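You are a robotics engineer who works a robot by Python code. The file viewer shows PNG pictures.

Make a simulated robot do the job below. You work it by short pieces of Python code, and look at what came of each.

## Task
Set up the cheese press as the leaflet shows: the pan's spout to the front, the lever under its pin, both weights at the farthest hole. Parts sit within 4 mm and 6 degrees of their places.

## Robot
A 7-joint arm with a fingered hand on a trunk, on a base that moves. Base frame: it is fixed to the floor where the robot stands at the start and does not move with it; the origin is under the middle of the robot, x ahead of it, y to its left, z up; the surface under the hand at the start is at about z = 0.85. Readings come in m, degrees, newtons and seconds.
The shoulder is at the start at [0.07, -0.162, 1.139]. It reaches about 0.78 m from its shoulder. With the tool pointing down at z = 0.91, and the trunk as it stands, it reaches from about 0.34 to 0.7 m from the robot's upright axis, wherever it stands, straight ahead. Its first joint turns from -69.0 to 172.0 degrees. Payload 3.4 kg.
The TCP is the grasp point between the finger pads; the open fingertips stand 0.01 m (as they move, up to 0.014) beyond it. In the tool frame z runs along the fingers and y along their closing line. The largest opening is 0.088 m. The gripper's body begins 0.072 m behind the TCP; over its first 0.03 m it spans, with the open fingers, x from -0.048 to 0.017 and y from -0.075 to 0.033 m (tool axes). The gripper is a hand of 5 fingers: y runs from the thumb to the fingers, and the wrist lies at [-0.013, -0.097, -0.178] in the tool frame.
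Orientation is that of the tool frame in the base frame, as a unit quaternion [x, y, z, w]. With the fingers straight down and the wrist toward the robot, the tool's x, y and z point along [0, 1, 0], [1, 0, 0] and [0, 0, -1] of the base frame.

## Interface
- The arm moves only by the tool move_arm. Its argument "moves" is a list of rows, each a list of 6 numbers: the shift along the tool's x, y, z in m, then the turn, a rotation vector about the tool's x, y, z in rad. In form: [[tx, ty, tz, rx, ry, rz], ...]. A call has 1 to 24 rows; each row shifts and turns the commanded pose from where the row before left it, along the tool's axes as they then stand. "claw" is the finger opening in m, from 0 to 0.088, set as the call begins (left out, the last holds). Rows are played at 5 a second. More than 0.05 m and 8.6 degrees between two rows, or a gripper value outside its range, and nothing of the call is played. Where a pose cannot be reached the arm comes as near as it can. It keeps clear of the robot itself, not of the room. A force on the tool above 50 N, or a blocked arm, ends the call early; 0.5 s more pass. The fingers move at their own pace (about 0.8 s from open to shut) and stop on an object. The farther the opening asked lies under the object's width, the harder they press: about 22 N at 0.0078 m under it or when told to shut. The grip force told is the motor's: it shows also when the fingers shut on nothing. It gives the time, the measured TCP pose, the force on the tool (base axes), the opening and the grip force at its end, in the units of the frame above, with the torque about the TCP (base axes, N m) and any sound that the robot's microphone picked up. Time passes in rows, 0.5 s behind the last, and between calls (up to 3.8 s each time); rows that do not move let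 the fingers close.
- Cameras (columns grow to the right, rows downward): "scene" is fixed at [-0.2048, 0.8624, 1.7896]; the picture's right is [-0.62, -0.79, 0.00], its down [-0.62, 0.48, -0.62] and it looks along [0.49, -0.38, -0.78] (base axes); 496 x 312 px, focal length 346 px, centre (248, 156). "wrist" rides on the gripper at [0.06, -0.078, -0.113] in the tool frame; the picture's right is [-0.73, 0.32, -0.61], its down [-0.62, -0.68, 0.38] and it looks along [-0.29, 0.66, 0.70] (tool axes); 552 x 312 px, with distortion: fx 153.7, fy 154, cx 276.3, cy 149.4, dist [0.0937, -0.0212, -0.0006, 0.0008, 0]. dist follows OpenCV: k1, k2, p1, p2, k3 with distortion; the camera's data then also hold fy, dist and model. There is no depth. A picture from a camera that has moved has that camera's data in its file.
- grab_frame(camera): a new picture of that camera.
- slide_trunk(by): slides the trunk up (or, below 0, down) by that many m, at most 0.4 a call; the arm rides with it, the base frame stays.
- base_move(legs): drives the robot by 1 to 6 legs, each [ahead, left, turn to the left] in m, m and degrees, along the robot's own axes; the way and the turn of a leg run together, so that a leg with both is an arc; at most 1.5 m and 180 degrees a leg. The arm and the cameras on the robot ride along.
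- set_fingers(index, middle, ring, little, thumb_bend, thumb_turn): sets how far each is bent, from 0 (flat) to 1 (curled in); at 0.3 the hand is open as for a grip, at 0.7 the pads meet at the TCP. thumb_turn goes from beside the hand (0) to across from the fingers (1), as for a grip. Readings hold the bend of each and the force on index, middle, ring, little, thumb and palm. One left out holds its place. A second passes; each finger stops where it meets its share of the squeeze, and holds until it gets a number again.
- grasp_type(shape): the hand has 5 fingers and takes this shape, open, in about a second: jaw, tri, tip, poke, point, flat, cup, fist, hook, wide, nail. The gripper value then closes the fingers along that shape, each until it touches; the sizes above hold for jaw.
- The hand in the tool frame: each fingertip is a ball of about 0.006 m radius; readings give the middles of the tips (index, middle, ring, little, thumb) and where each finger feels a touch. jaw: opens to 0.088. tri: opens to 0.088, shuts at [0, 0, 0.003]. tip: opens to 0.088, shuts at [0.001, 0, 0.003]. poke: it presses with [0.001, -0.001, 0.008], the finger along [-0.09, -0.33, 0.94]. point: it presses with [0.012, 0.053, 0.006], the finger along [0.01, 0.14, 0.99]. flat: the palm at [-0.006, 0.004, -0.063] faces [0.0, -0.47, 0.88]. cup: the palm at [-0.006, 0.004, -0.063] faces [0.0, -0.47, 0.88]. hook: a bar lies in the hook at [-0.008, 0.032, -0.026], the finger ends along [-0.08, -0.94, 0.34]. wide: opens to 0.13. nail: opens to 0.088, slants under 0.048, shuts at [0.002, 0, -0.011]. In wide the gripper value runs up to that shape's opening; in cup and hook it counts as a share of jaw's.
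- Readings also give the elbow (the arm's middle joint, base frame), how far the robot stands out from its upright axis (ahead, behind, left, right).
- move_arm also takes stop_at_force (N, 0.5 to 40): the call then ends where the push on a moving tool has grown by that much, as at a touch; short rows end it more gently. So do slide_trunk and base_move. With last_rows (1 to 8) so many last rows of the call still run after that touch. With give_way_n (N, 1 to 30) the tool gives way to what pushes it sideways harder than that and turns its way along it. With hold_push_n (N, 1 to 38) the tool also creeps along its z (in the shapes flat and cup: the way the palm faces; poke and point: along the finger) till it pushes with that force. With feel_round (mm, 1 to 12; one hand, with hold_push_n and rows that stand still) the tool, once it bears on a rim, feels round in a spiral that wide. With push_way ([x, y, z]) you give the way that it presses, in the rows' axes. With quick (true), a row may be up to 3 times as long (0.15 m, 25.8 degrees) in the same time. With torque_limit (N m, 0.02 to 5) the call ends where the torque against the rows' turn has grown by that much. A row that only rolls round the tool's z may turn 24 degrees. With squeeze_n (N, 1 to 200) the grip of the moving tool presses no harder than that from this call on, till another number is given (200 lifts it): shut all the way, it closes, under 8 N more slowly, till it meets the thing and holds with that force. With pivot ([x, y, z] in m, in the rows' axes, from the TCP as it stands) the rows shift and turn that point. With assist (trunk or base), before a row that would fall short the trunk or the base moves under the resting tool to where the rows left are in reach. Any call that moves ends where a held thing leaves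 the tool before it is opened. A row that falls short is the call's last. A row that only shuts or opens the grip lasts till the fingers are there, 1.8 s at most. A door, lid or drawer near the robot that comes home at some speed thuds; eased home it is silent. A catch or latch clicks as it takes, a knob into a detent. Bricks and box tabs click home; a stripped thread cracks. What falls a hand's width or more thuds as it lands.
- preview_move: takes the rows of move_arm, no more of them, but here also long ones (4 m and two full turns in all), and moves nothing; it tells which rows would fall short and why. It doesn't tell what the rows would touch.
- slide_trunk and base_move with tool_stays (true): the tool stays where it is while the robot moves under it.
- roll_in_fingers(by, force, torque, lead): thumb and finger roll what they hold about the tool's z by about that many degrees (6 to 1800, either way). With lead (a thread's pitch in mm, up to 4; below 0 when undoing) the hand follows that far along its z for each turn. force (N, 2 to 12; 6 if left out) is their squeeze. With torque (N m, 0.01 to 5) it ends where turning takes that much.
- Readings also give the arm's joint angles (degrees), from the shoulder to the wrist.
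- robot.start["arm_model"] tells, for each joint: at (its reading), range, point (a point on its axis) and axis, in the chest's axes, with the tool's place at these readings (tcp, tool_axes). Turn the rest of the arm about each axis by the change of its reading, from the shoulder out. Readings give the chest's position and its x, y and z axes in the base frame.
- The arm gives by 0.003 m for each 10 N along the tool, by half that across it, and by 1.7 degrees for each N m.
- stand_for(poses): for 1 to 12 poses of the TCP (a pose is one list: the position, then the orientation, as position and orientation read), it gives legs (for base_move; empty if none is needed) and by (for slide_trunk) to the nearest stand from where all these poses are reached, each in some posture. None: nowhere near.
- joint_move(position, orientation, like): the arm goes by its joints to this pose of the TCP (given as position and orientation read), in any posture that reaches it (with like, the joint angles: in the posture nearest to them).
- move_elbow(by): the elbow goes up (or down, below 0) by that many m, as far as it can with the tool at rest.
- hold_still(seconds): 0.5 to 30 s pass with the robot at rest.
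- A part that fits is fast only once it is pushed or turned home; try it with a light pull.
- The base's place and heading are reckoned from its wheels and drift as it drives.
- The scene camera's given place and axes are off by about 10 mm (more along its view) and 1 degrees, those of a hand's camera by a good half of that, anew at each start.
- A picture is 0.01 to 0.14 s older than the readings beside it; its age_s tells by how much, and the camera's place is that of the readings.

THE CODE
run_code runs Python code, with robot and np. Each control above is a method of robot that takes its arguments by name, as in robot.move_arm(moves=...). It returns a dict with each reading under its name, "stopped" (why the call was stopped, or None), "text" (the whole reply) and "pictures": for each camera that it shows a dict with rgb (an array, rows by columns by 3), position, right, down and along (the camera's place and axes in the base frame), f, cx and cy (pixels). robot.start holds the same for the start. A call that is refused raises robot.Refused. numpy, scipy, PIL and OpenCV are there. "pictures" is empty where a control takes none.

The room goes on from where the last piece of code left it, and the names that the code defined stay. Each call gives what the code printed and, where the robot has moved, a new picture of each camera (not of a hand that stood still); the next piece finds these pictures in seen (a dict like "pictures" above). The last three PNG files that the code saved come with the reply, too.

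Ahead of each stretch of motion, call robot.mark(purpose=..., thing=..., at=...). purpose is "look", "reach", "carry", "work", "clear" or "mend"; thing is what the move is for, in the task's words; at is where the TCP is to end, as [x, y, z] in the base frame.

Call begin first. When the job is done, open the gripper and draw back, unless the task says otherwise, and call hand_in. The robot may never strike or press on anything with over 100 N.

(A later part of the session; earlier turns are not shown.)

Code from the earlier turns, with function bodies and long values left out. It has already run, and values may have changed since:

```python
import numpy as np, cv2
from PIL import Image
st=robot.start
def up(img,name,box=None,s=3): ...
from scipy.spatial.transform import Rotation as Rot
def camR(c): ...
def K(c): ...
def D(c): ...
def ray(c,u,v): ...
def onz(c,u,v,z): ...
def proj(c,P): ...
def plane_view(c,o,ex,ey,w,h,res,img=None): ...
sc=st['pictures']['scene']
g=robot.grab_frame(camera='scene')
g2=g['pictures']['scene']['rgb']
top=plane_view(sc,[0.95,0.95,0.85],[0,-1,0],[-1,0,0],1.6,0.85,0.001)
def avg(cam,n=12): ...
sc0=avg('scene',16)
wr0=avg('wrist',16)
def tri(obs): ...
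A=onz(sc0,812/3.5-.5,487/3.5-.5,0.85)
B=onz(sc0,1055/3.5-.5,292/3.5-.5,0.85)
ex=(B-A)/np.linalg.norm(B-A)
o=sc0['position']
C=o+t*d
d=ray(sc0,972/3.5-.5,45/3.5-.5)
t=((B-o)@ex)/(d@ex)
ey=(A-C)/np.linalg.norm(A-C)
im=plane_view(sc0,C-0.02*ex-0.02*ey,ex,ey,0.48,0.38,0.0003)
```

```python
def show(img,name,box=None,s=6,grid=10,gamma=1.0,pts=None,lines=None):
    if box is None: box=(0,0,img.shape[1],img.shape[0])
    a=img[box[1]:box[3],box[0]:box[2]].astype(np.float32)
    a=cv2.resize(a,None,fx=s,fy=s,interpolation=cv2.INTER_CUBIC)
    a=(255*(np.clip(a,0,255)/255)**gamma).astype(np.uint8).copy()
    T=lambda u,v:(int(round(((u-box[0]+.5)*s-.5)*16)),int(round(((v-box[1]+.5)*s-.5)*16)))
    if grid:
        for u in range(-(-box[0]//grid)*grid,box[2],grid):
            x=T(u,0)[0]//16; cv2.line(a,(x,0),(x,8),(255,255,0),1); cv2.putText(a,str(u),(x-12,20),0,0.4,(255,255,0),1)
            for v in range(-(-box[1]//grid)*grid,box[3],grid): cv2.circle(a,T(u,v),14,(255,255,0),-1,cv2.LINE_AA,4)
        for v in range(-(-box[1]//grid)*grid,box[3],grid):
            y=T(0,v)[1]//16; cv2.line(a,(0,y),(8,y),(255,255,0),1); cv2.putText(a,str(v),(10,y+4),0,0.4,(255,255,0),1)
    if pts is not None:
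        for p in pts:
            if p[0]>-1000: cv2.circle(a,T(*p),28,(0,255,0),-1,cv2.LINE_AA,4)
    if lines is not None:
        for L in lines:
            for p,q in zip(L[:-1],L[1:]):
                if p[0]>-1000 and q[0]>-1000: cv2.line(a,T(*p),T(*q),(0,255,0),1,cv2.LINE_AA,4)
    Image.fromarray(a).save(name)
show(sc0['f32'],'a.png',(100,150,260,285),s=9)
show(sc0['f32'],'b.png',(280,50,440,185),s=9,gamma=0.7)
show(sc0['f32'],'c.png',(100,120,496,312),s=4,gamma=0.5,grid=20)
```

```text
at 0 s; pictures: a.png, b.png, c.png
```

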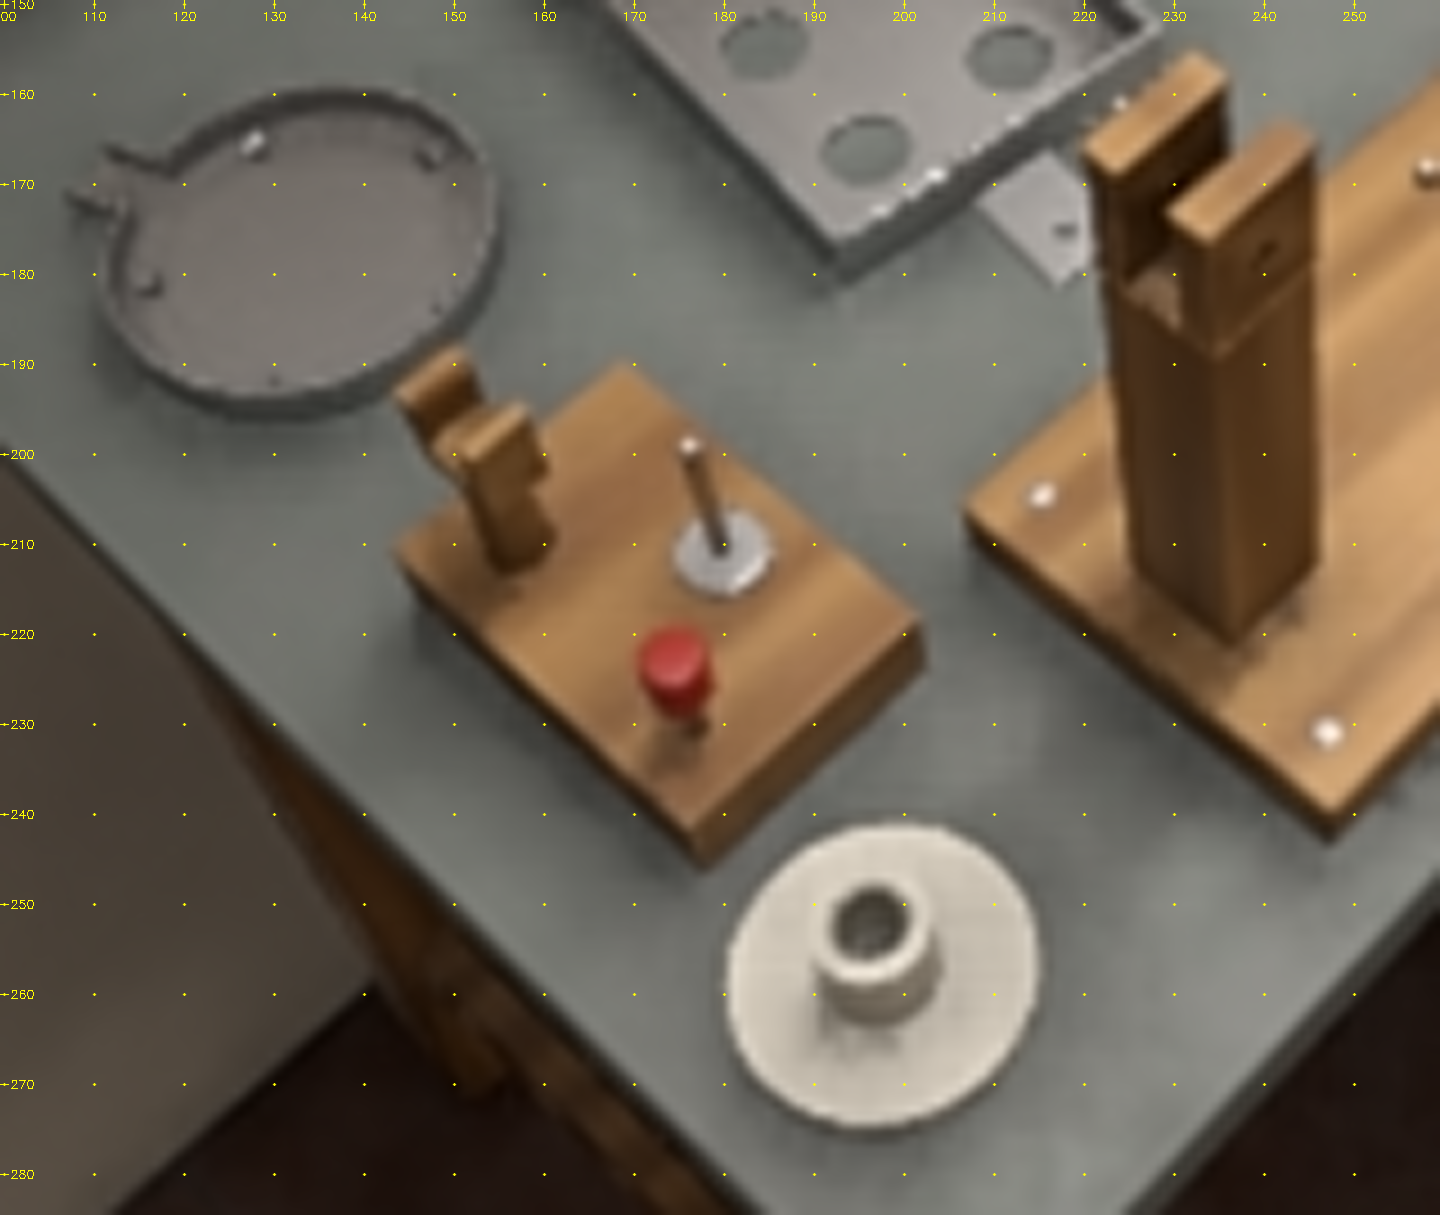

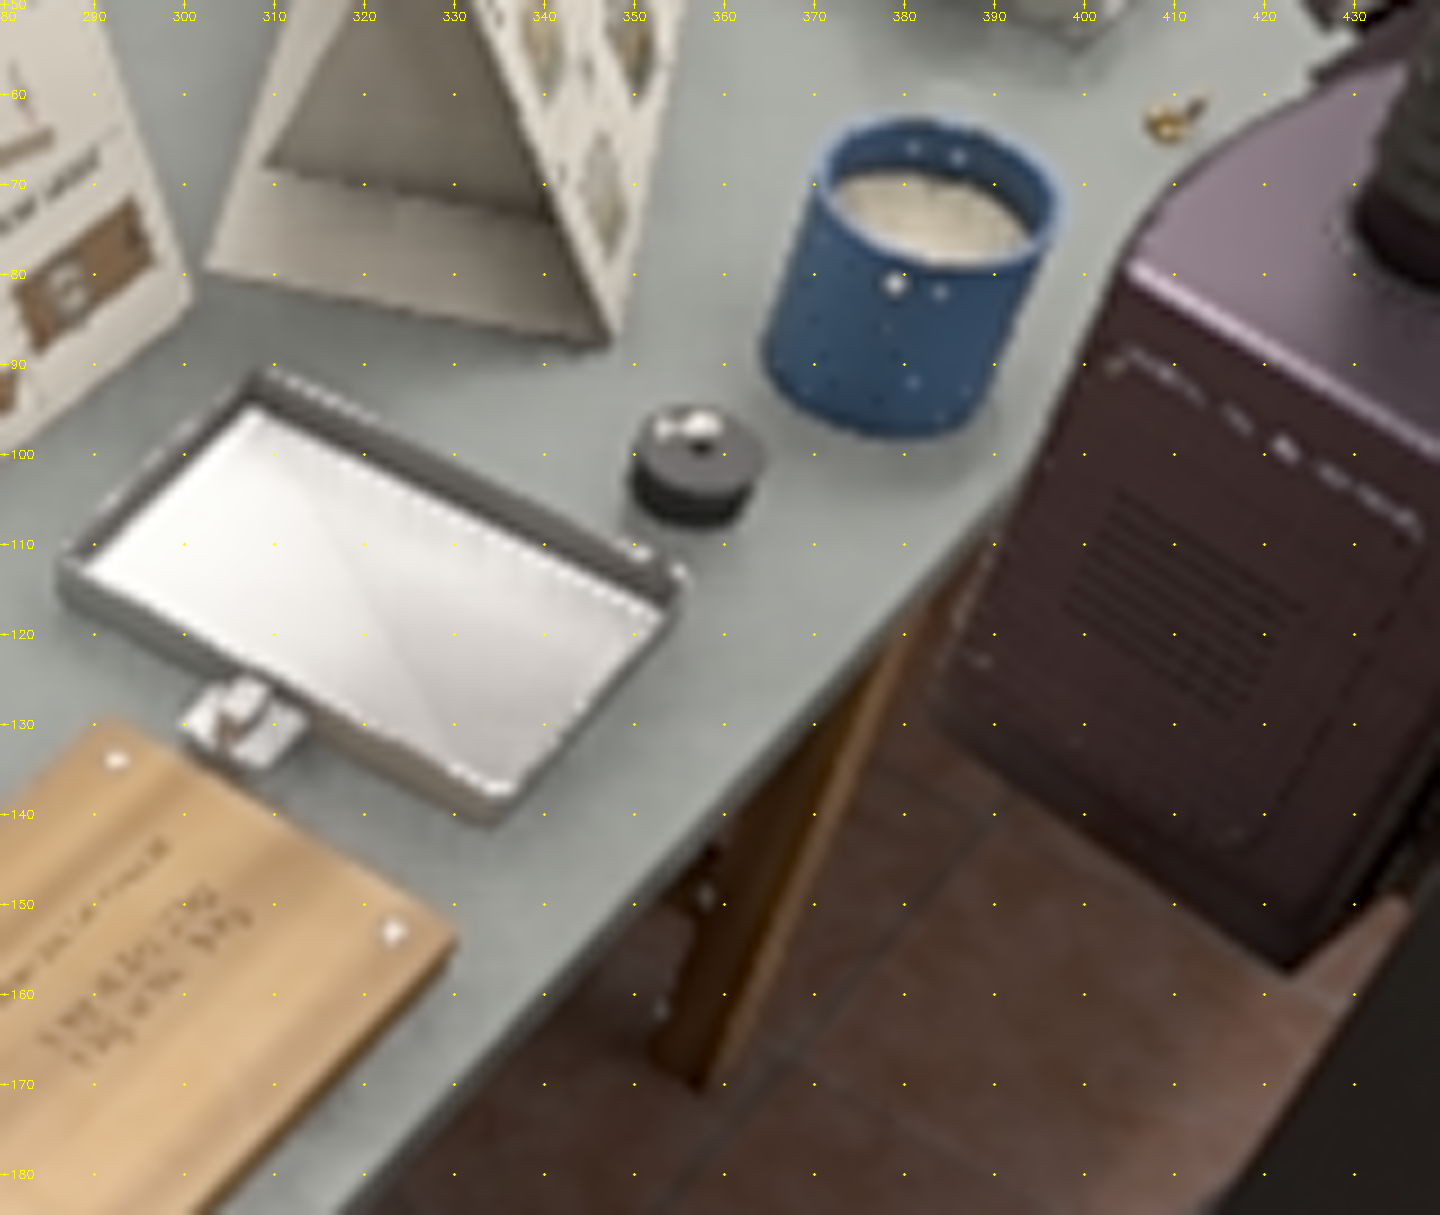

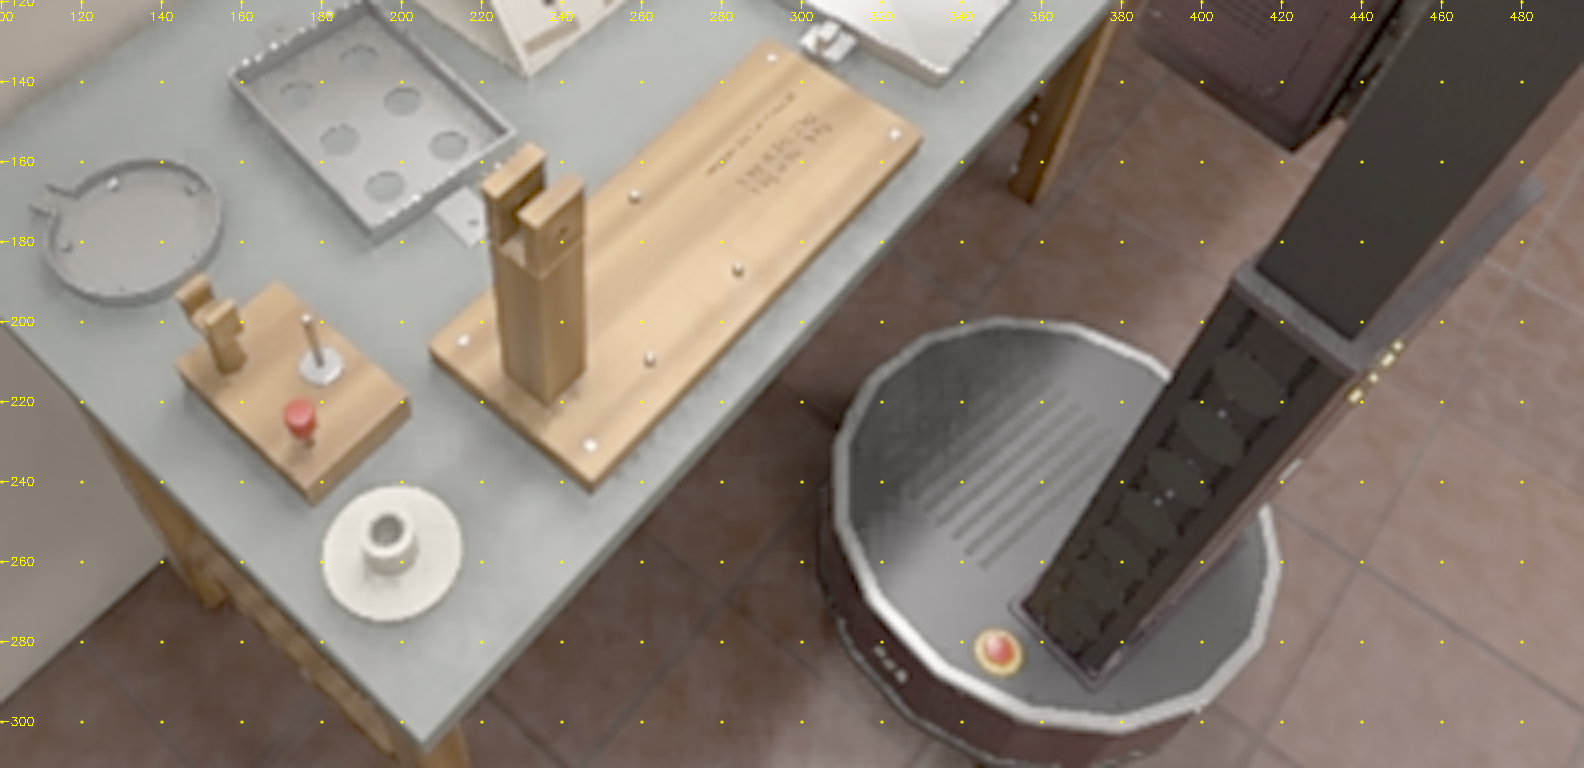

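```python
def Rz(d): return Rot.from_euler('z',d,degrees=True).as_matrix()
TY=10.0
toT=lambda P:np.asarray(P)@Rz(TY)
def vert(c,bot,topp,z0):
    P=onz(c,*bot,z0); d=ray(c,*topp);o=np.array(c['position'])
    t=((P-o)[:2]@d[:2])/(d[:2]@d[:2]); return P,(o+t*d)
pr=lambda n,*a:print(n,*[toT(x).round(4) for x in a])
pr('leg mid',onz(sc0,357.5,171,0)); pr('leg backleft',onz(sc0,152,272,0))
pr('tablecorner',onz(sc0,206,304,.85),onz(sc0,390,106,.85))
pr('board corner',*vert(sc0,(247.5,243.5),(247.5,239.5),.85))
zb=0.868
for n,p in dict(s1=(215.3,204.5),s2=(247.1,231),s3=(323.1,153),s4=(292.4,134),c1=(206.5,205.5),c2=(247.5,239.5),c3=(330.5,154),c4=(291.5,129)).items(): pr(n,onz(sc0,*p,zb))
for n,p in dict(st1=(258.2,169),st2=(284,187.3),st3=(262,209.5)).items(): pr(n,onz(sc0,*p,zb+.004))
pr('post FL',*vert(sc0,(236.2,221.5),(233.8,176),zb)); pr('post FR',*vert(sc0,(246,211.5),(245.5,165.5),zb)); pr('post BL',*vert(sc0,(225,212.5),(220,165.8),zb))
pr('slot',*vert(sc0,(236.2,221.5),(234.5,188.5),zb))
pr('block',*vert(sc0,(177.8,246.3),(176.3,240.8),.85))
zk=.88
pr('blockc',*[onz(sc0,*p,zk) for p in [(176.3,240.8),(202,218.7),(168.7,189.5),(143,210.7)]])
pr('peg',*vert(sc0,(179.8,211.3),(176.2,199),zk+.003)); pr('pin',*vert(sc0,(177,230.5),(174.3,222.5),zk)); pr('plunger',*vert(sc0,(157,210),(151,195),zk))
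pr('foll',*vert(sc0,(197.7,258),(196.2,252.3),.858)); pr('folledge',onz(sc0,180.3,260,.858),onz(sc0,215.2,256,.858))
pr('mould',*vert(sc0,(377,89.5),(383.5,71),.85));pr('moulde',onz(sc0,370,69,.95),onz(sc0,397.2,73,.95))
pr('weight',*vert(sc0,(356,103.5),(357.3,99.5),.85));pr('we',onz(sc0,350,99,.875),onz(sc0,364.5,100.5,.875))
pr('pan',*[onz(sc0,*p,.865) for p in [(110.3,181),(155,172),(137,159),(128,194),(109,168.5)]])
pr('lever',*[onz(sc0,*p,.85) for p in [(204,93),(208,97)]])
def ony(c,u,v,y):
    d=ray(c,u,v); o=np.array(c['position']); return o+d*(y-o[1])/d[1]
for y in (.08,.1,.12): print(y,[ony(sc0,*p,y).round(3) for p in [(404.5,79),(383,130),(422.5,158),(453,105)]])
am=st['arm_model']; q0=np.array(am['at']); AX=np.array(am['axis']);AX/=np.linalg.norm(AX,axis=1)[:,None]; PT=np.array(am['point']); LIM=np.array(am['range'])
T0=np.array(am['tcp']); R0=np.array(am['tool_axes']).T
def rod(a,t):
    x,y,z=a;c=np.cos(t);s=np.sin(t);C=1-c
    return np.array([[c+x*x*C,x*y*C-z*s,x*z*C+y*s],[y*x*C+z*s,c+y*y*C,y*z*C-x*s],[z*x*C-y*s,z*y*C+x*s,c+z*z*C]])
def fk(q):
    R=np.eye(3);t=np.zeros(3);ps=[];ax=[]
    for i in range(7):
        ps.append(R@PT[i]+t);ax.append(R@AX[i])
        Ri=rod(AX[i],np.radians(q[i]-q0[i])); t=t+R@(PT[i]-Ri@PT[i]); R=R@Ri
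    return R@T0+t,R@R0,np.array(ps),np.array(ax)
print(fk(np.zeros(7))[2].round(3),fk(np.zeros(7))[3].round(2),fk(np.zeros(7))[:2])
```

```text
leg mid [ 0.3027 -0.5549  0.    ]
leg backleft [0.7585 0.7348 0.    ]
tablecorner [0.2029 0.7648 0.85  ] [ 0.2046 -0.2331  0.85  ]
board corner [0.2349 0.569  0.85  ] [0.2349 0.5689 0.8766]
s1 [0.3881 0.5466 0.868 ]
s2 [0.2562 0.5471 0.868 ]
s3 [0.2584 0.1556 0.868 ]
s4 [0.3904 0.1562 0.868 ]
c1 [0.4056 0.5671 0.868 ]
c2 [0.2375 0.566  0.868 ]
c3 [0.237  0.1423 0.868 ]
c4 [0.4078 0.1388 0.868 ]
st1 [0.3772 0.3587 0.872 ]
st2 [0.2693 0.3584 0.872 ]
st3 [0.2689 0.4658 0.872 ]
post FL [0.3007 0.5459 0.868 ] [0.3005 0.5457 1.1008]
post FR [0.3018 0.5016 0.868 ] [0.3019 0.5018 1.0987]
post BL [0.3465 0.5466 0.868 ] [0.3467 0.5468 1.1021]
slot [0.3007 0.5459 0.868 ] [0.3005 0.5457 1.0455]
block [0.378  0.7096 0.85  ] [0.3775 0.7082 0.8852]
blockc [0.38   0.7072 0.88  ] [0.3771 0.611  0.88  ] [0.5289 0.6106 0.88  ] [0.5276 0.7107 0.88  ]
peg [0.4427 0.6392 0.883 ] [0.4425 0.6388 0.9521]
pin [0.4027 0.6851 0.88  ] [0.4026 0.6848 0.9282]
plunger [0.4984 0.6812 0.88  ] [0.4983 0.6809 0.9635]
foll [0.3067 0.6966 0.858 ] [0.3066 0.6963 0.8968]
folledge [0.3384 0.733  0.858 ] [0.2746 0.6599 0.858 ]
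mould [ 0.2913 -0.2871  0.85  ] [ 0.2929 -0.2866  0.9426]
moulde [ 0.3349 -0.2524  0.95  ] [ 0.2448 -0.3005  0.95  ]
weight [ 0.3114 -0.1562  0.85  ] [ 0.3114 -0.1561  0.871 ]
we [ 0.3325 -0.1351  0.875 ] [ 0.2861 -0.1654  0.875 ]
pan [0.7041 0.7114 0.865 ] [0.6253 0.592  0.865 ] [0.714  0.5986 0.865 ] [0.6205 0.7027 0.865 ] [0.7503 0.6853 0.865 ]
lever [0.8034 0.2036 0.85  ] [0.7738 0.2095 0.85  ]
0.08 [array([0.119, 0.08 , 1.197]), array([0.116, 0.08 , 1.   ]), array([-0.026,  0.08 ,  1.001]), array([-0.019,  0.08 ,  1.205])]
0.1 [array([0.111, 0.1  , 1.212]), array([0.108, 0.1  , 1.02 ]), array([-0.03 ,  0.1  ,  1.021]), array([-0.024,  0.1  ,  1.22 ])]
0.12 [array([0.103, 0.12 , 1.227]), array([0.1 , 0.12, 1.04]), array([-0.035,  0.12 ,  1.041]), array([-0.029,  0.12 ,  1.235])]
[[ 0.069 -0.094  0.   ]
 [ 0.069 -0.161  0.   ]
 [ 0.069 -0.161 -0.092]
 [ 0.098 -0.161 -0.309]
 [ 0.069 -0.161 -0.392]
 [ 0.069 -0.161 -0.57 ]
 [ 0.069 -0.161 -0.625]] [[ 0. -1.  0.]
 [-1.  0. -0.]
 [ 0. -0. -1.]
 [ 0. -1.  0.]
 [ 0. -0. -1.]
 [ 0. -1.  0.]
 [ 0. -0. -1.]] (array([ 0.03990426, -0.14868683, -0.77015474]), array([[-4.85611089e-05,  7.99230607e-01, -6.01025202e-01],
       [ 1.00000006e+00, -1.86432281e-04, -3.28022548e-04],
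       [-3.74017326e-04, -6.01025143e-01, -7.99230667e-01]]))
at 0 s; pictures: none, as the robot has not moved
```

```python
show(sc0['f32'],'a.png',(185,70,235,125),s=16,gamma=0.8,grid=5)
show(wr0['f32'],'b.png',(240,150,460,312),s=6,gamma=0.6,grid=20)
def Rtool(psi,pitch=0,roll=0):
    # table axes; psi: heading of tool y; pitch>0: tool z leans toward heading; roll about tool y
    R=np.array([[0,1,0],[1,0,0],[0,0,-1.]]).T
    return Rz(psi)@R@Rot.from_euler('x',-pitch,degrees=True).as_matrix()@Rot.from_euler('y',roll,degrees=True).as_matrix()
print(Rtool(0,30).round(2))
# analytic-ish IK by sampling: vectorised damped least squares
def fkv(Q):
    n=len(Q);R=np.tile(np.eye(3),(n,1,1));t=np.zeros((n,3));ps=[];ax=[]
    for i in range(7):
        ps.append(R@PT[i]+t);ax.append(R@AX[i])
        th=np.radians(Q[:,i]-q0[i]);a=AX[i];Kx=np.array([[0,-a[2],a[1]],[a[2],0,-a[0]],[-a[1],a[0],0]])
        Ri=np.eye(3)+np.sin(th)[:,None,None]*Kx+(1-np.cos(th))[:,None,None]*(Kx@Kx)
        t=t+np.einsum('nij,nj->ni',R,PT[i]-Ri@PT[i]);R=R@Ri
    return R@T0+t,R@R0,np.stack(ps,1),np.stack(ax,1)
def ikv(p,R,Q,it=60,mar=1.0):
    Q=Q.copy()
    for k in range(it):
        P,Rr,ps,ax=fkv(Q)
        e=np.concatenate([p-P,0.2*Rot.from_matrix(R@Rr.transpose(0,2,1)).as_rotvec()],1)
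        J=np.concatenate([np.cross(ax,P[:,None]-ps),0.2*ax],2).transpose(0,2,1)
        for rep in range(2):
            dq=np.einsum('nji,nj->ni',J,np.linalg.solve(J@J.transpose(0,2,1)+2e-4*np.eye(6),e[...,None])[...,0])
            blk=((Q<=LIM[:,0]+mar+1e-6)&(dq<0))|((Q>=LIM[:,1]-mar-1e-6)&(dq>0))
            if rep==0: J=J*(~blk)[:,None,:]
        dq=np.degrees(dq);dq*=np.minimum(1,25/(np.abs(dq).max(1,keepdims=True)+1e-9))
        Q=np.clip(Q+dq,LIM[:,0]+mar,LIM[:,1]-mar)
    return Q,np.linalg.norm(e,axis=1)
rng=np.random.default_rng(0)
SEEDS=rng.uniform(LIM[:,0],LIM[:,1],(48,7))
def tochest(p,R,S):
    a,l,h,z=S;Rb=Rz(h);return Rb.T@(np.array(p)-[a,l,z]),Rb.T@R
# obstacles in table axes: boxes (lo,hi)
BOX={'post':([.300,.501,.85],[.347,.547,1.102]),'table':([.2,-1.6,.78],[.85,.77,.85]),'wall':([.88,-2,0],[1.2,2,3])}
for i in range(8): BOX['leaf%d'%i]=([.549+.149*i/8,-.111,.85],[.735-.035*i/8,.309,.85+.26*(i+1)/8])
def dbox(P,lo,hi): return np.linalg.norm(np.maximum(0,np.maximum(np.array(lo)-P,P-np.array(hi))),axis=-1)
def armclear(Q,S,skip=()):
    a,l,h,z=S;P,Rr,ps,ax=fkv(np.atleast_2d(Q));W=lambda x:x@Rz(h).T+[a,l,z]
    t=np.linspace(0,1,7)[None,:,None]
    seg=lambda A,B:A[:,None]*(1-t)+B[:,None]*t
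    pts=np.concatenate([seg(ps[:,1],ps[:,3]),seg(ps[:,3],ps[:,5]),seg(ps[:,5],P+Rr@np.array([-.015,-.035,-.095])),(P+Rr@np.array([.06,-.078,-.113]))[:,None]],1)
    rad=np.r_[[.06]*7,np.linspace(.058,.045,7),np.linspace(.045,.035,7),.028]
    Pw=W(pts);d=np.min([ (dbox(Pw,*b)-rad).min(1) for k,b in BOX.items() if k not in skip],0)
    ds=(dbox(pts[:,6:],[-.15,-.1,-1],[.11,.1,.08])-rad[6:]).min(1)
    return np.minimum(d,ds)
def margin(Q): return np.minimum(Q-LIM[:,0],LIM[:,1]-Q).min(-1)
def solve(p,R,S,cl=0.02):
    pc,Rc=tochest(p,R,S);Q,e=ikv(pc,Rc,SEEDS,mar=6);ok=e<1e-3
    Q=Q[ok]
    if not len(Q): return Q
    return Q[armclear(Q,S)>cl]
import time;t=time.time()
PAN=np.array([.664,.651,.858]);PC=np.array([.323,.412,.876])
def dirv(d): return np.array([np.cos(np.radians(d)),np.sin(np.radians(d)),0])
for S in [(0,.45,0,1.3),(0,.55,20,1.3),(0,.6,30,1.35),(0,.7,0,1.3),(0,.7,20,1.35),(.1,.42,40,1.35)]:
    out=[]
    for psi in (-75,-60,-45,-30,-15,0,15):
        r=[]
        for sg in (-1,1):
            r.append((len(solve(PAN+sg*.07*dirv(psi),Rtool(psi),S)),len(solve(PC+sg*.07*dirv(psi+158),Rtool(psi+158),S))))
        out.append((psi,r))
    print(S,out)
print(time.time()-t)
```

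```text
[[ 0.    0.87  0.5 ]
 [ 1.    0.    0.  ]
 [ 0.    0.5  -0.87]]
(0, 0.45, 0, 1.3) [(-75, [(0, 16), (0, 16)]), (-60, [(0, 11), (0, 0)]), (-45, [(0, 11), (0, 0)]), (-30, [(0, 10), (0, 0)]), (-15, [(0, 9), (0, 10)]), (0, [(0, 10), (0, 10)]), (15, [(0, 10), (0, 10)])]
(0, 0.55, 20, 1.3) [(-75, [(0, 22), (0, 21)]), (-60, [(0, 12), (0, 0)]), (-45, [(0, 24), (0, 0)]), (-30, [(5, 25), (0, 0)]), (-15, [(7, 22), (0, 9)]), (0, [(8, 20), (0, 8)]), (15, [(9, 23), (0, 10)])]
(0, 0.6, 30, 1.35) [(-75, [(0, 17), (0, 28)]), (-60, [(0, 16), (0, 0)]), (-45, [(27, 17), (0, 0)]), (-30, [(18, 15), (0, 0)]), (-15, [(14, 29), (0, 18)]), (0, [(14, 28), (0, 18)]), (15, [(9, 25), (0, 13)])]
(0, 0.7, 0, 1.3) [(-75, [(0, 11), (0, 11)]), (-60, [(0, 9), (0, 0)]), (-45, [(0, 9), (0, 0)]), (-30, [(8, 8), (0, 0)]), (-15, [(7, 8), (0, 9)]), (0, [(6, 21), (0, 10)]), (15, [(5, 21), (0, 10)])]
(0, 0.7, 20, 1.35) [(-75, [(0, 15), (0, 21)]), (-60, [(0, 16), (0, 0)]), (-45, [(24, 14), (0, 0)]), (-30, [(18, 15), (0, 0)]), (-15, [(15, 12), (0, 12)]), (0, [(17, 26), (0, 13)]), (15, [(19, 24), (0, 12)])]
(0.1, 0.42, 40, 1.35) [(-75, [(0, 20), (0, 0)]), (-60, [(0, 27), (0, 0)]), (-45, [(0, 25), (0, 0)]), (-30, [(10, 20), (0, 0)]), (-15, [(12, 16), (0, 16)]), (0, [(14, 26), (0, 0)]), (15, [(11, 20), (0, 0)])]
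11.236500024795532
at 0 s; pictures: a.png, b.png
```

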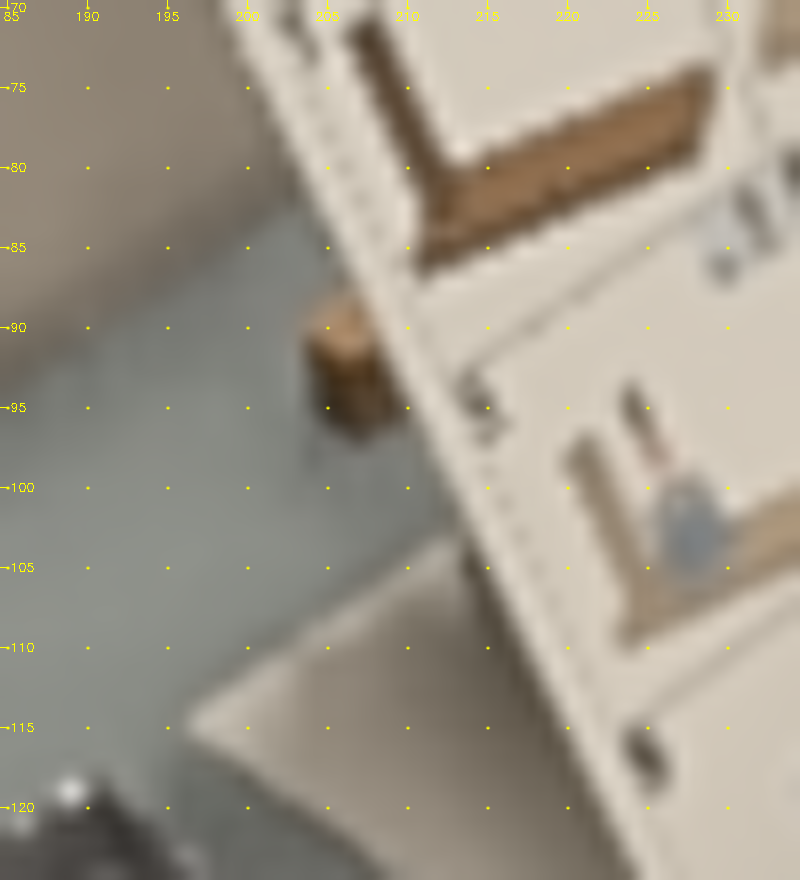

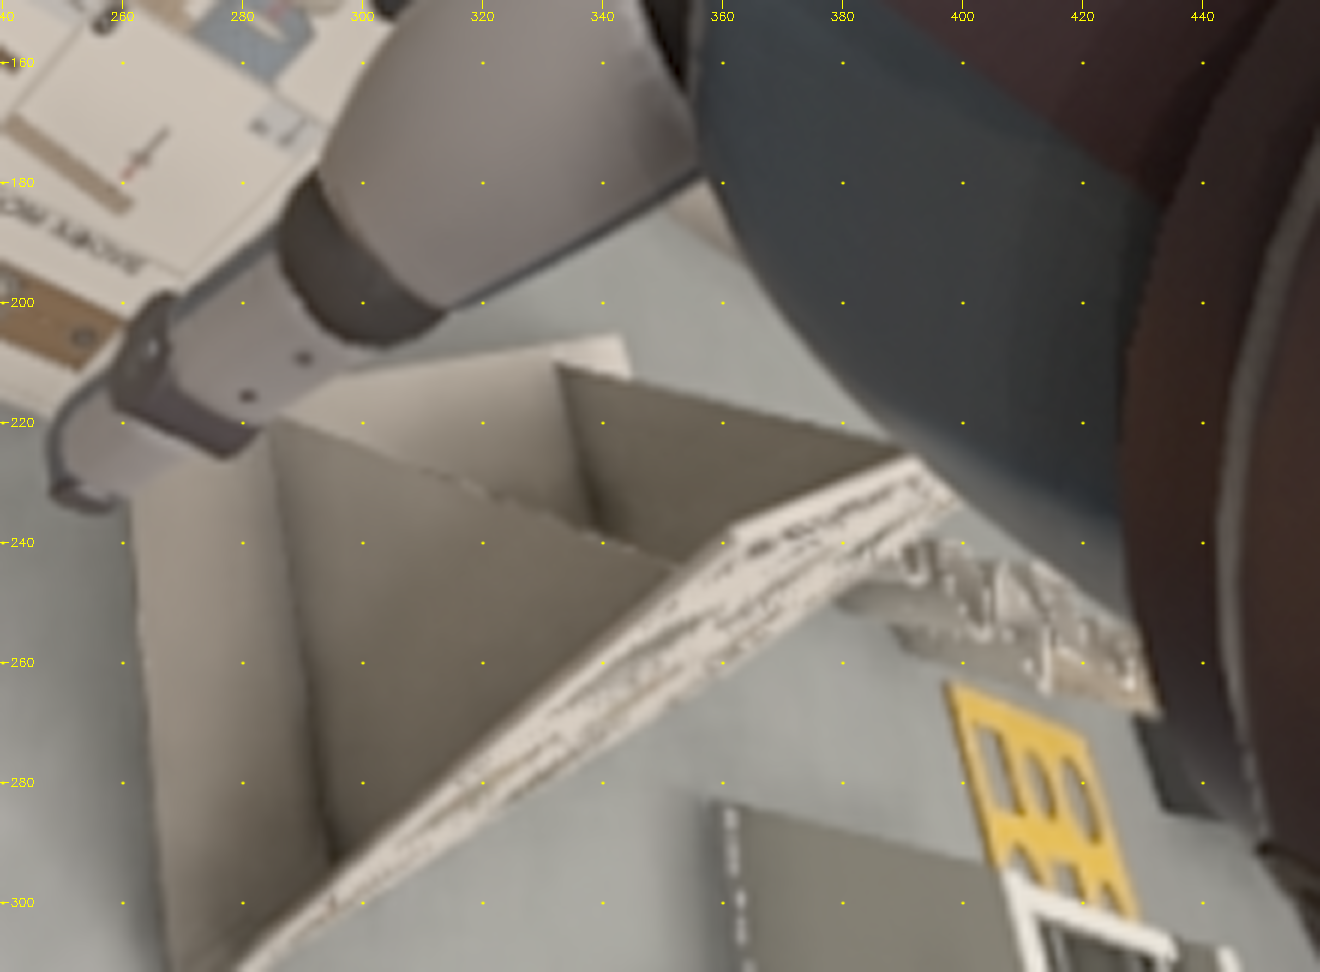

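```python
fromT=lambda P:np.asarray(P)@Rz(TY).T
for a in (.24,.28):
  for l in (.69,.735):
    print(a,l,proj(sc0,fromT([[a,l,.8],[a,l,.6],[a,l,.4]])).round(0).tolist())
def best(p,R,S,cl=0.03):
    Q=solve(p,R,S,cl)
    Q=Q[(np.abs(Q[:,2])<140)] if len(Q) else Q
    if not len(Q): return None
    m=margin(Q);i=m.argmax();return Q[i]
def fm(q): return None if q is None else (int(margin(q)),q.round().astype(int).tolist())
for S in [(-.04,.6,30,1.3),(-.04,.6,15,1.3),(-.02,.55,30,1.3),(-.04,.7,20,1.3),(-.04,.8,0,1.3),(-.04,.65,30,1.25),(0,.5,45,1.3)]:
    print(S)
    for psi in (-45,-30,-15):
        print('  ',psi,fm(best(PAN-.07*dirv(psi),Rtool(psi),S)),fm(best(PC-.07*dirv(psi+158),Rtool(psi+158),S)))
```

```text
0.24 0.69 [[218.0, 280.0], [222.0, 300.0], [225.0, 316.0]]
0.24 0.735 [[206.0, 292.0], [212.0, 311.0], [216.0, 326.0]]
0.28 0.69 [[208.0, 270.0], [213.0, 292.0], [217.0, 309.0]]
0.28 0.735 [[196.0, 282.0], [204.0, 303.0], [209.0, 318.0]]
(-0.04, 0.6, 30, 1.3)
   -45 None (17, [-49, 70, 14, 88, -62, 63, 65])
   -30 (19, [70, 22, -115, 50, -127, 62, -66]) (19, [71, 85, -127, 83, 143, -54, -138])
   -15 (24, [70, 31, -113, 64, 43, -56, 109]) (20, [72, 80, -126, 81, 136, -61, -141])
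(-0.04, 0.6, 15, 1.3)
   -45 None (29, [64, 75, -111, 86, -45, 52, 61])
   -30 None (18, [78, 66, -128, 80, -40, 57, 49])
   -15 None (16, [77, 60, -127, 75, 135, -64, -137])
(-0.02, 0.55, 30, 1.3)
   -45 None (18, [-45, 64, 15, 99, 106, -62, -101])
   -30 (20, [73, 12, -125, 45, -117, 61, -63]) (27, [-11, 83, -35, 95, -56, 54, 62])
   -15 (22, [75, 22, -124, 62, -130, 56, -64]) (24, [60, 80, -109, 91, -53, 57, 52])
(-0.04, 0.7, 20, 1.3)
   -45 (20, [71, 11, -126, 35, -111, 59, -67]) (11, [1, 80, -43, 67, 133, -70, -134])
   -30 (22, [74, 22, -125, 56, -126, 55, -65]) (12, [68, 75, -124, 62, 146, -69, -150])
   -15 (24, [74, 31, -123, 67, -137, 48, -71]) (8, [73, 70, -131, 61, -38, 72, 24])
(-0.04, 0.8, 0, 1.3)
   -45 None None
   -30 (29, [69, 7, -116, 38, -127, 48, -87]) None
   -15 (23, [73, 15, -124, 50, -129, 37, -91]) None
(-0.04, 0.65, 30, 1.25)
   -45 (15, [83, 23, -132, 55, -107, 65, -56]) (20, [70, 101, -120, 86, 143, -59, -132])
   -30 (19, [84, 33, -128, 71, -123, 62, -59]) (18, [10, 95, -64, 83, -35, 63, 38])
   -15 (14, [87, 39, -133, 80, 48, -53, 117]) (8, [10, 90, -54, 82, -51, 72, 39])
(0, 0.5, 45, 1.3)
   -45 (14, [72, 15, -132, 34, 83, -67, 125]) (15, [60, 100, -132, 108, -16, 24, 37])
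   -30 (16, [76, 27, -128, 59, -117, 64, -50]) (8, [-57, 53, 28, 105, -80, 68, 75])
   -15 (17, [72, 37, -118, 72, -135, 64, -56]) (41, [-8, 92, -55, 102, -41, 40, 46])
at 0 s; pictures: none, as the robot has not moved
```

```python
from scipy.spatial.transform import Slerp, RotationSpline
from scipy.interpolate import CubicSpline, PchipInterpolator
last=st; LOG=[]; PICS={}
def pose(r=None):
    r=last if r is None else r
    return toT(np.array(r['position'])),Rz(-TY)@Rot.from_quat(r['orientation']).as_matrix()
def stand(r=None):
    r=last if r is None else r
    c=toT(np.array(r['chest position']));ax=np.array(r['chest axes'])
    return (c[0],c[1],np.degrees(np.arctan2(ax[0][1],ax[0][0]))-TY,c[2])
def rep(r):
    global last
    last=r;LOG.append({k:v for k,v in r.items() if k!='pictures'});p,R=pose(r)
    print('t',r['time'],'stop',r['stopped'],'p',p.round(4),'psi %.1f'%np.degrees(np.arctan2(R[1,1],R[0,1])),'z',R[:,2].round(3),'F',toT(np.array(r['force'])).round(1),'T',toT(np.array(r['wrist_torque'])).round(2),'w',r['width'],'gf',r['grip_force'])
    print('   q',r['joint angles'],'S',np.round(stand(r),3),'ff',r['finger forces'])
    ex=[l for l in r['text'].split('\n') if not any(l.startswith(k+':') for k in ['time','position','orientation','force','wrist_torque','width','grip_force','shape','bend','finger forces','fingertips','joint angles','elbow','trunk travel left (down, up)','robot x, y, heading','stands out','chest position','chest axes'])]
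    if ex: print('   ',ex)
    return r
def mark(purpose,thing,pT): robot.mark(purpose=purpose,thing=thing,at=[float(x) for x in fromT(pT).round(4)])
def leg_to(a,l,h,frm=None):
    if frm is None:
        x,y,hd=last['robot x, y, heading'];c=toT(np.array([x,y,0]));frm=(c[0],c[1],hd-TY)
    d=(np.array([a-frm[0],l-frm[1],0])@Rz(frm[2]))[:2];th=np.radians(h-frm[2])
    V=np.eye(2) if abs(th)<1e-4 else np.array([[np.sin(th),-(1-np.cos(th))],[1-np.cos(th),np.sin(th)]])/th
    v=np.linalg.solve(V,d);return [float(v[0]),float(v[1]),float(h-frm[2])]
def snap(name,n=6):
    c=avg('wrist',n)
    for k in ('position','right','down','along'): c[k]=toT(c[k])
    c['tcp'],c['Rt']=pose();c['tips']=np.array(last['fingertips']);c['S']=stand();PICS[name]=c;return c
def snaps(n=6):
    c=avg('scene',n)
    for k in ('position','right','down','along'): c[k]=toT(c[k])
    return c
S0=dict(sc0);W0=dict(wr0)
for c in (S0,W0):
    for k in ('position','right','down','along'): c[k]=toT(c[k])
W0['tcp'],W0['Rt']=pose(st);W0['tips']=np.array(st['fingertips']);PICS['w0']=W0
mark('reach','pan',PAN-.07*dirv(-30))
rep(robot.slide_trunk(by=0.16))
lg=leg_to(-.05,.62,30);print(lg)
rep(robot.base_move(legs=[lg]))
c=snap('w1');show(c['f32'],'a.png',s=3,grid=20,gamma=.8)
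```

```text
t 2.5 stop None p [0.5259 0.0096 1.2959] psi -10.0 z [-0.001  0.002 -1.   ] F [-0.2  0.3  0. ] T [0.02 0.03 0.03] w 0.0876 gf 0.1
   q [123.2, 4.7, -98.6, 83.7, -92.8, 80.7, -100.5] S [ 1.000e-03 -1.000e-03 -1.000e+01  1.299e+00] ff [0.0, 0.0, 0.0, 0.1, 0.0, 0.0]
[0.057852012296359605, 0.6284560414287014, 40.1]
t 6.5 stop None p [0.3481 0.9714 1.2978] psi 29.6 z [-0.001 -0.002 -1.   ] F [0.2 0.8 0.7] T [-0.05 -0.    0.01] w 0.0876 gf 0.0
   q [123.2, 4.6, -98.5, 83.6, -92.7, 80.8, -100.6] S [-0.05   0.628 29.555  1.299] ff [0.0, 0.0, 0.1, 0.0, 0.1, 0.1]
at 6 s; pictures: scene, wrist, a.png
```

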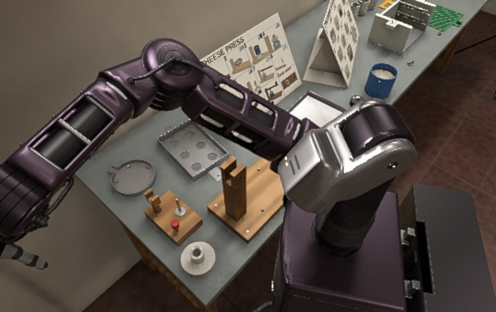

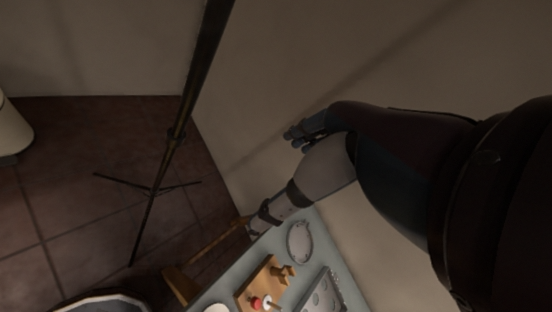

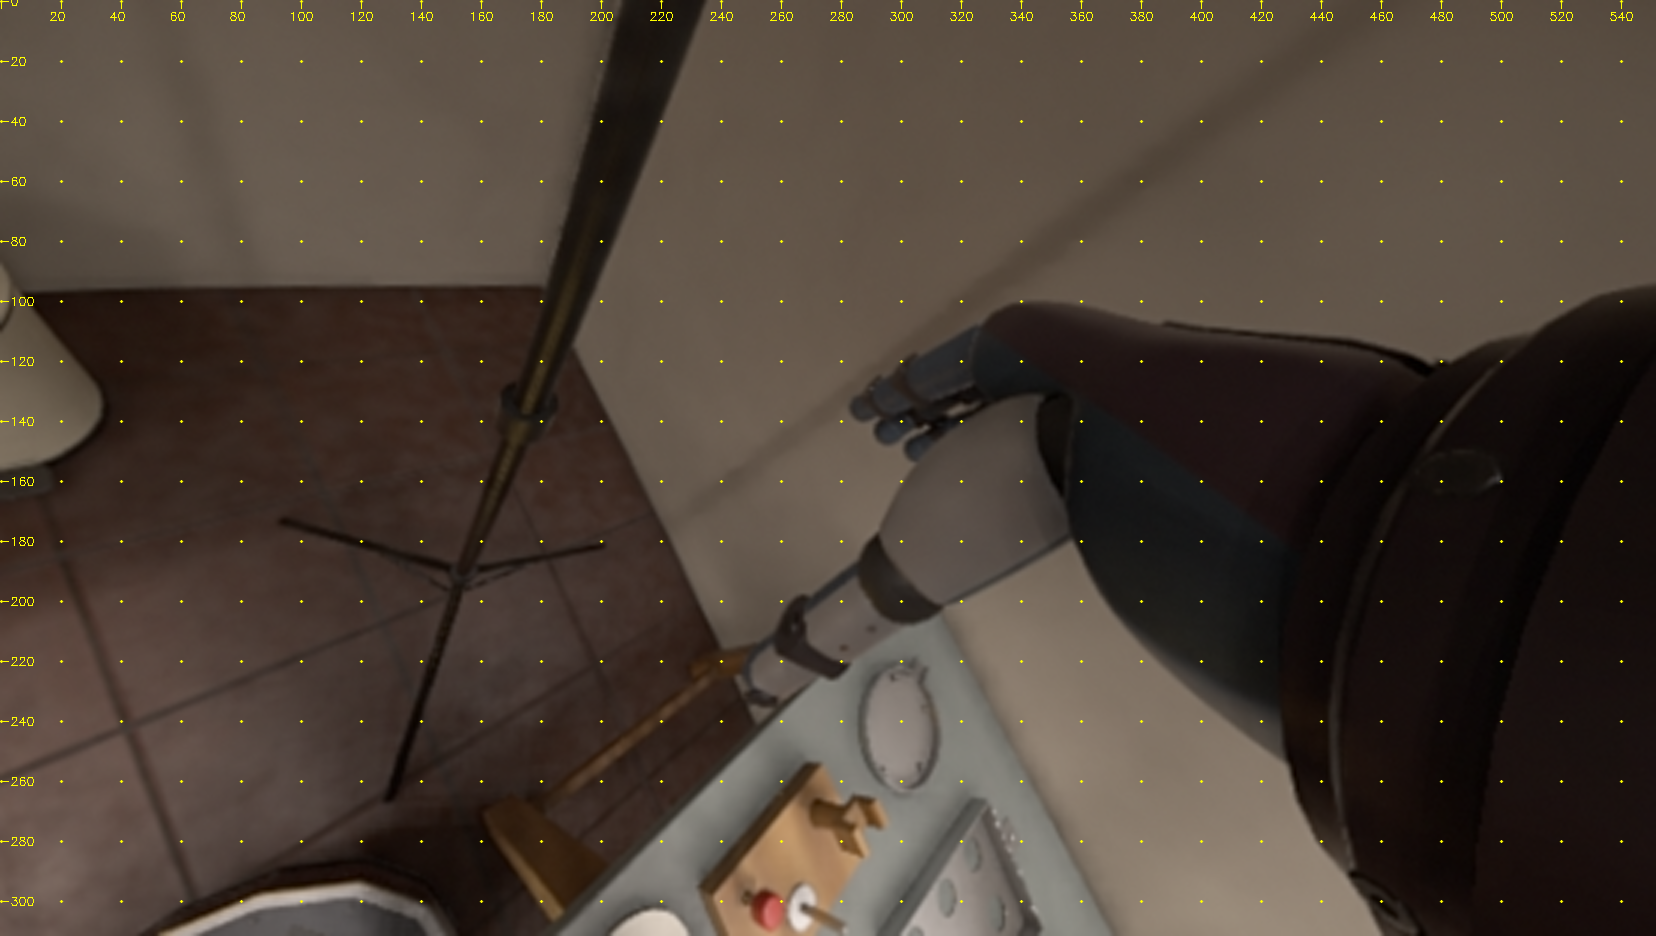

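```python
c=PICS['w1']
ft=[onz(c,*p,0.0) for p in [(93,173),(200,182),(130,266)]];print(np.round(ft,3),np.mean(ft,0))
hub=np.mean(ft,0);print(proj(c,[[hub[0],hub[1],z] for z in (0,.2,.5,1,1.3,1.5)]).round(0))
print('cam',c['position'])
for p in [(153,192),(176,136),(200,62),(220,0)]: print(ray(c,*p).round(3))
print('pan',onz(c,299.5,242,.86),'peg',onz(c,266.5,302,.885),'leg',onz(c,160,271,0),onz(c,171,265,0))
s1=snaps();show(s1['f32'],'a.png',(330,0,496,130),s=8,grid=20)
def rows_from(p0,R0_,poses):
    rows=[];p,R=p0,R0_
    for pn,Rn in poses:
        rows.append([float(x) for x in np.r_[R.T@(pn-p),Rot.from_matrix(R.T@Rn).as_rotvec()]]);p,R=pn,Rn
    return rows
def path(wps,step=0.045,ang=8.0,start=None,ease=True):
    p0,R0_=pose() if start is None else start
    P=np.array([p0]+[np.array(w[0],float) for w in wps]);Rs=Rot.from_matrix([R0_]+[w[1] for w in wps])
    d=np.sqrt((np.linalg.norm(np.diff(P,axis=0),axis=1)/step)**2+(np.degrees((Rs[:-1].inv()*Rs[1:]).magnitude())/ang)**2)+1e-6
    s=np.r_[0,np.cumsum(d)];ss=np.linspace(0,s[-1],400)
    Pd=PchipInterpolator(s,P)(ss) if len(P)>2 else P[0]+(P[1]-P[0])*(ss/s[-1])[:,None]
    Rd=Slerp(s,Rs)(np.clip(ss,0,s[-1]))
    dd=np.maximum(np.linalg.norm(np.diff(Pd,axis=0),axis=1)/step,np.degrees((Rd[:-1].inv()*Rd[1:]).magnitude())/ang)+1e-9
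    cs=np.r_[0,np.cumsum(dd)];L=cs[-1]
    if ease and L>2.0:
        n=int(np.ceil(L+0.9));w=np.ones(n);w[0]=w[-1]=.55
    else: n=max(1,int(np.ceil(L)));w=np.ones(n)
    tt=np.interp(np.cumsum(w)/w.sum()*L,cs,ss)
    Pp=np.stack([np.interp(tt,ss,Pd[:,k]) for k in range(3)],1);Rp=Slerp(s,Rs)(np.clip(tt,0,s[-1])).as_matrix()
    return rows_from(p0,R0_,list(zip(Pp,Rp))),list(zip(Pp,Rp))
def sim(poses,q=None,S=None,skip=()):
    q=np.array(last['joint angles'] if q is None else q,float)[None];S=stand() if S is None else S;out=[]
    for p,R in poses:
        q,e=ikv(*tochest(p,R,S),q,it=15,mar=2);out.append((e[0],armclear(q,S,skip)[0],margin(q)[0]))
    o=np.array(out);print('sim n',len(poses),'err %.4f clear %.3f margin %.0f'%(o[:,0].max(),o[:,1].min(),o[:,2].min()),q[0].round());return q[0]
def prev(wps,**k):
    rows,ps=path(wps,**k);sim(ps)
    if len(rows)>24: rows=rows_from(*pose(),ps[1::2]+([ps[-1]] if len(ps)%2 else []))
    print(robot.preview_move(moves=rows)['text'])
def go(wps,step=0.045,ang=8.0,ease=True,**kw):
    rows,ps=path(wps,step,ang,ease=ease)
    nc=-(-len(rows)//24);m=-(-len(rows)//nc)
    for i in range(0,len(rows),m):
        r=rep(robot.move_arm(moves=rows[i:i+m],**kw))
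        if r['stopped']: break
    p,R=pose();print('   err mm',((p-ps[-1][0])*1000).round(1),'deg %.1f'%np.degrees(Rot.from_matrix(R.T@ps[-1][1]).magnitude()))
    return r
G=PAN-.07*dirv(-30)
prev([(np.r_[.52,.74,1.12],Rtool(-15)),(G+[0,0,.1],Rtool(-30)),(G,Rtool(-30))])
```

```text
[[0.219 1.448 0.   ]
 [0.705 1.139 0.   ]
 [0.204 0.863 0.   ]] [0.37611305 1.14999897 0.        ]
[[   149.    203.]
 [   151.    198.]
 [   156.    186.]
 [   174.    139.]
 [   216.     21.]
 [-10000. -10000.]]
cam [0.25173009 0.98363109 1.41      ]
[ 0.116  0.156 -0.981]
[ 0.282  0.374 -0.884]
[ 0.458  0.627 -0.63 ]
[ 0.542  0.739 -0.401]
pan [0.67451189 0.64561325 0.86      ] peg [0.44790356 0.63742935 0.885     ] leg [0.30240199 0.74063976 0.        ] [0.35553533 0.72995775 0.        ]
sim n 16 err 0.0000 clear 0.056 margin 2 [  76.   22. -131.   52. -116.   54.  -62.]
every row is in reach
fingertips at the last pose, as now bent (base frame): [[0.522, 0.768, 0.856], [0.518, 0.754, 0.855], [0.513, 0.741, 0.858], [0.507, 0.729, 0.874], [0.427, 0.797, 0.857]]
at 6 s; pictures: scene, wrist, a.png
```

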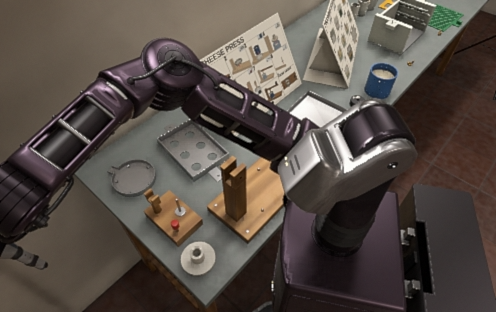

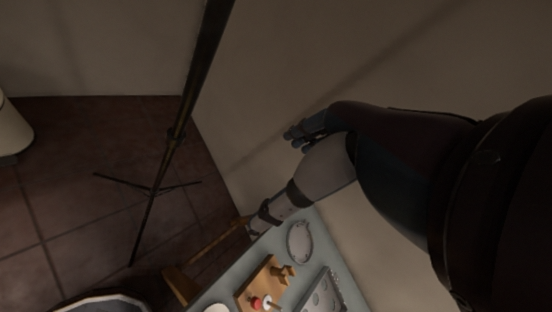

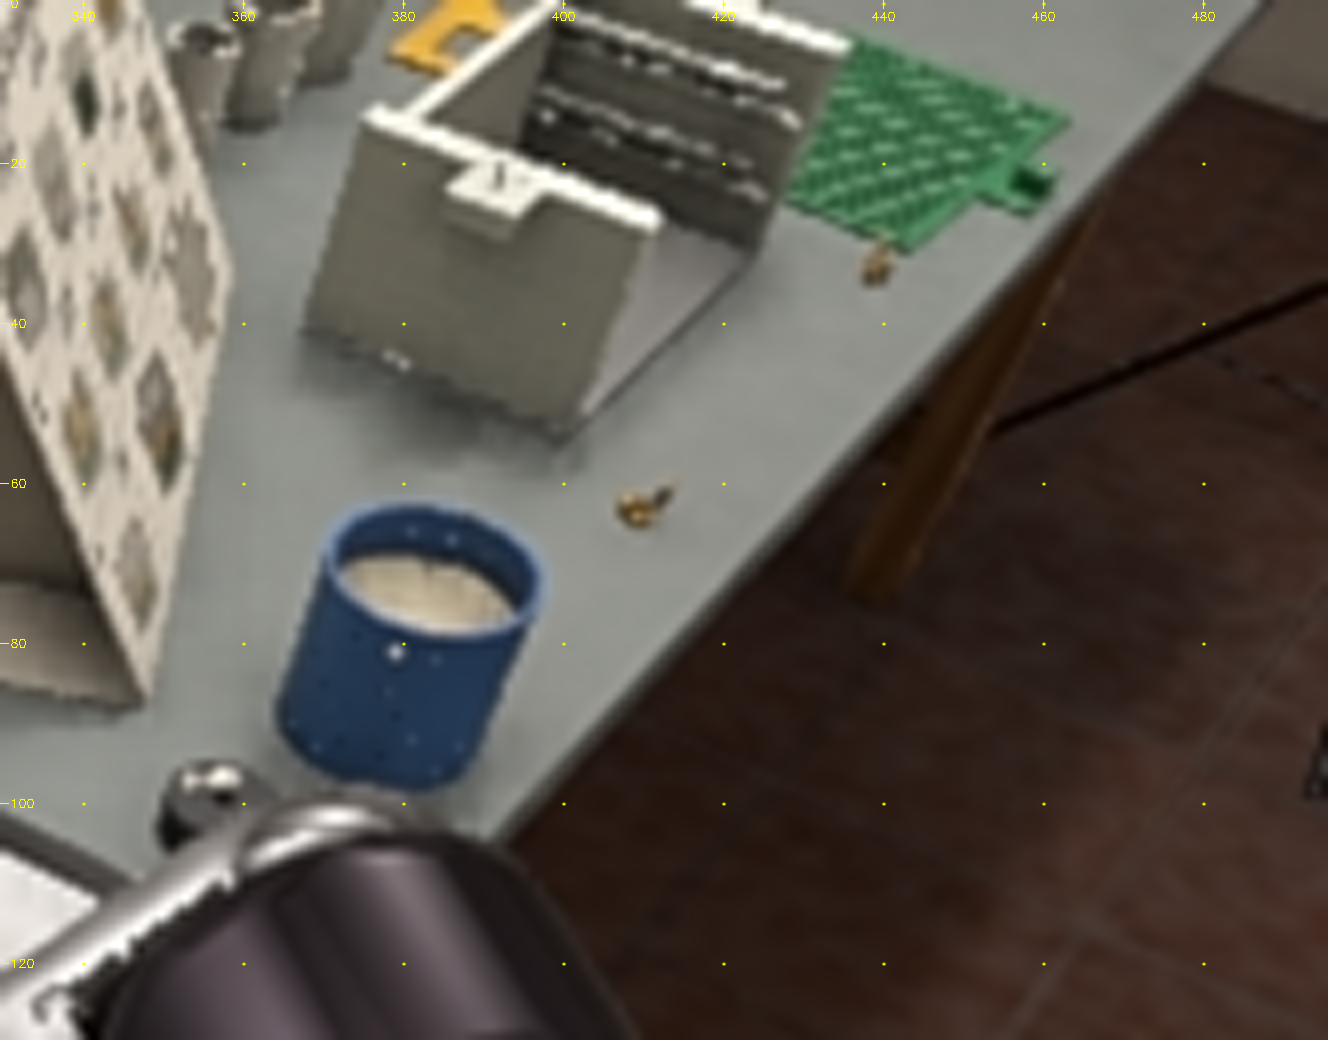

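```python
BOX['pole']=([.35,1.12,0],[.40,1.18,2])
mark('reach','pan',G)
go([(np.r_[.50,.76,1.12],Rtool(-12))],claw=0.04)
c=snap('w2');show(c['f32'],'a.png',s=3,grid=20,gamma=.7)
```

```text
t 9.2 stop None p [0.4992 0.7567 1.1209] psi -11.9 z [-0.003  0.005 -1.   ] F [-0.   0.3  0.4] T [-0.02 -0.01 -0.01] w 0.0397 gf 0.1
   q [122.2, 26.4, -136.3, 104.9, -104.6, 69.1, -60.8] S [-0.049  0.627 29.555  1.3  ] ff [0.2, 0.0, 0.0, 0.1, 0.0, 0.0]
    ["joints allow a turn about the tool's z of: [50.0, -60.0]"]
   err mm [-0.8 -3.3  0.9] deg 0.3
at 9 s; pictures: scene, wrist, a.png
```

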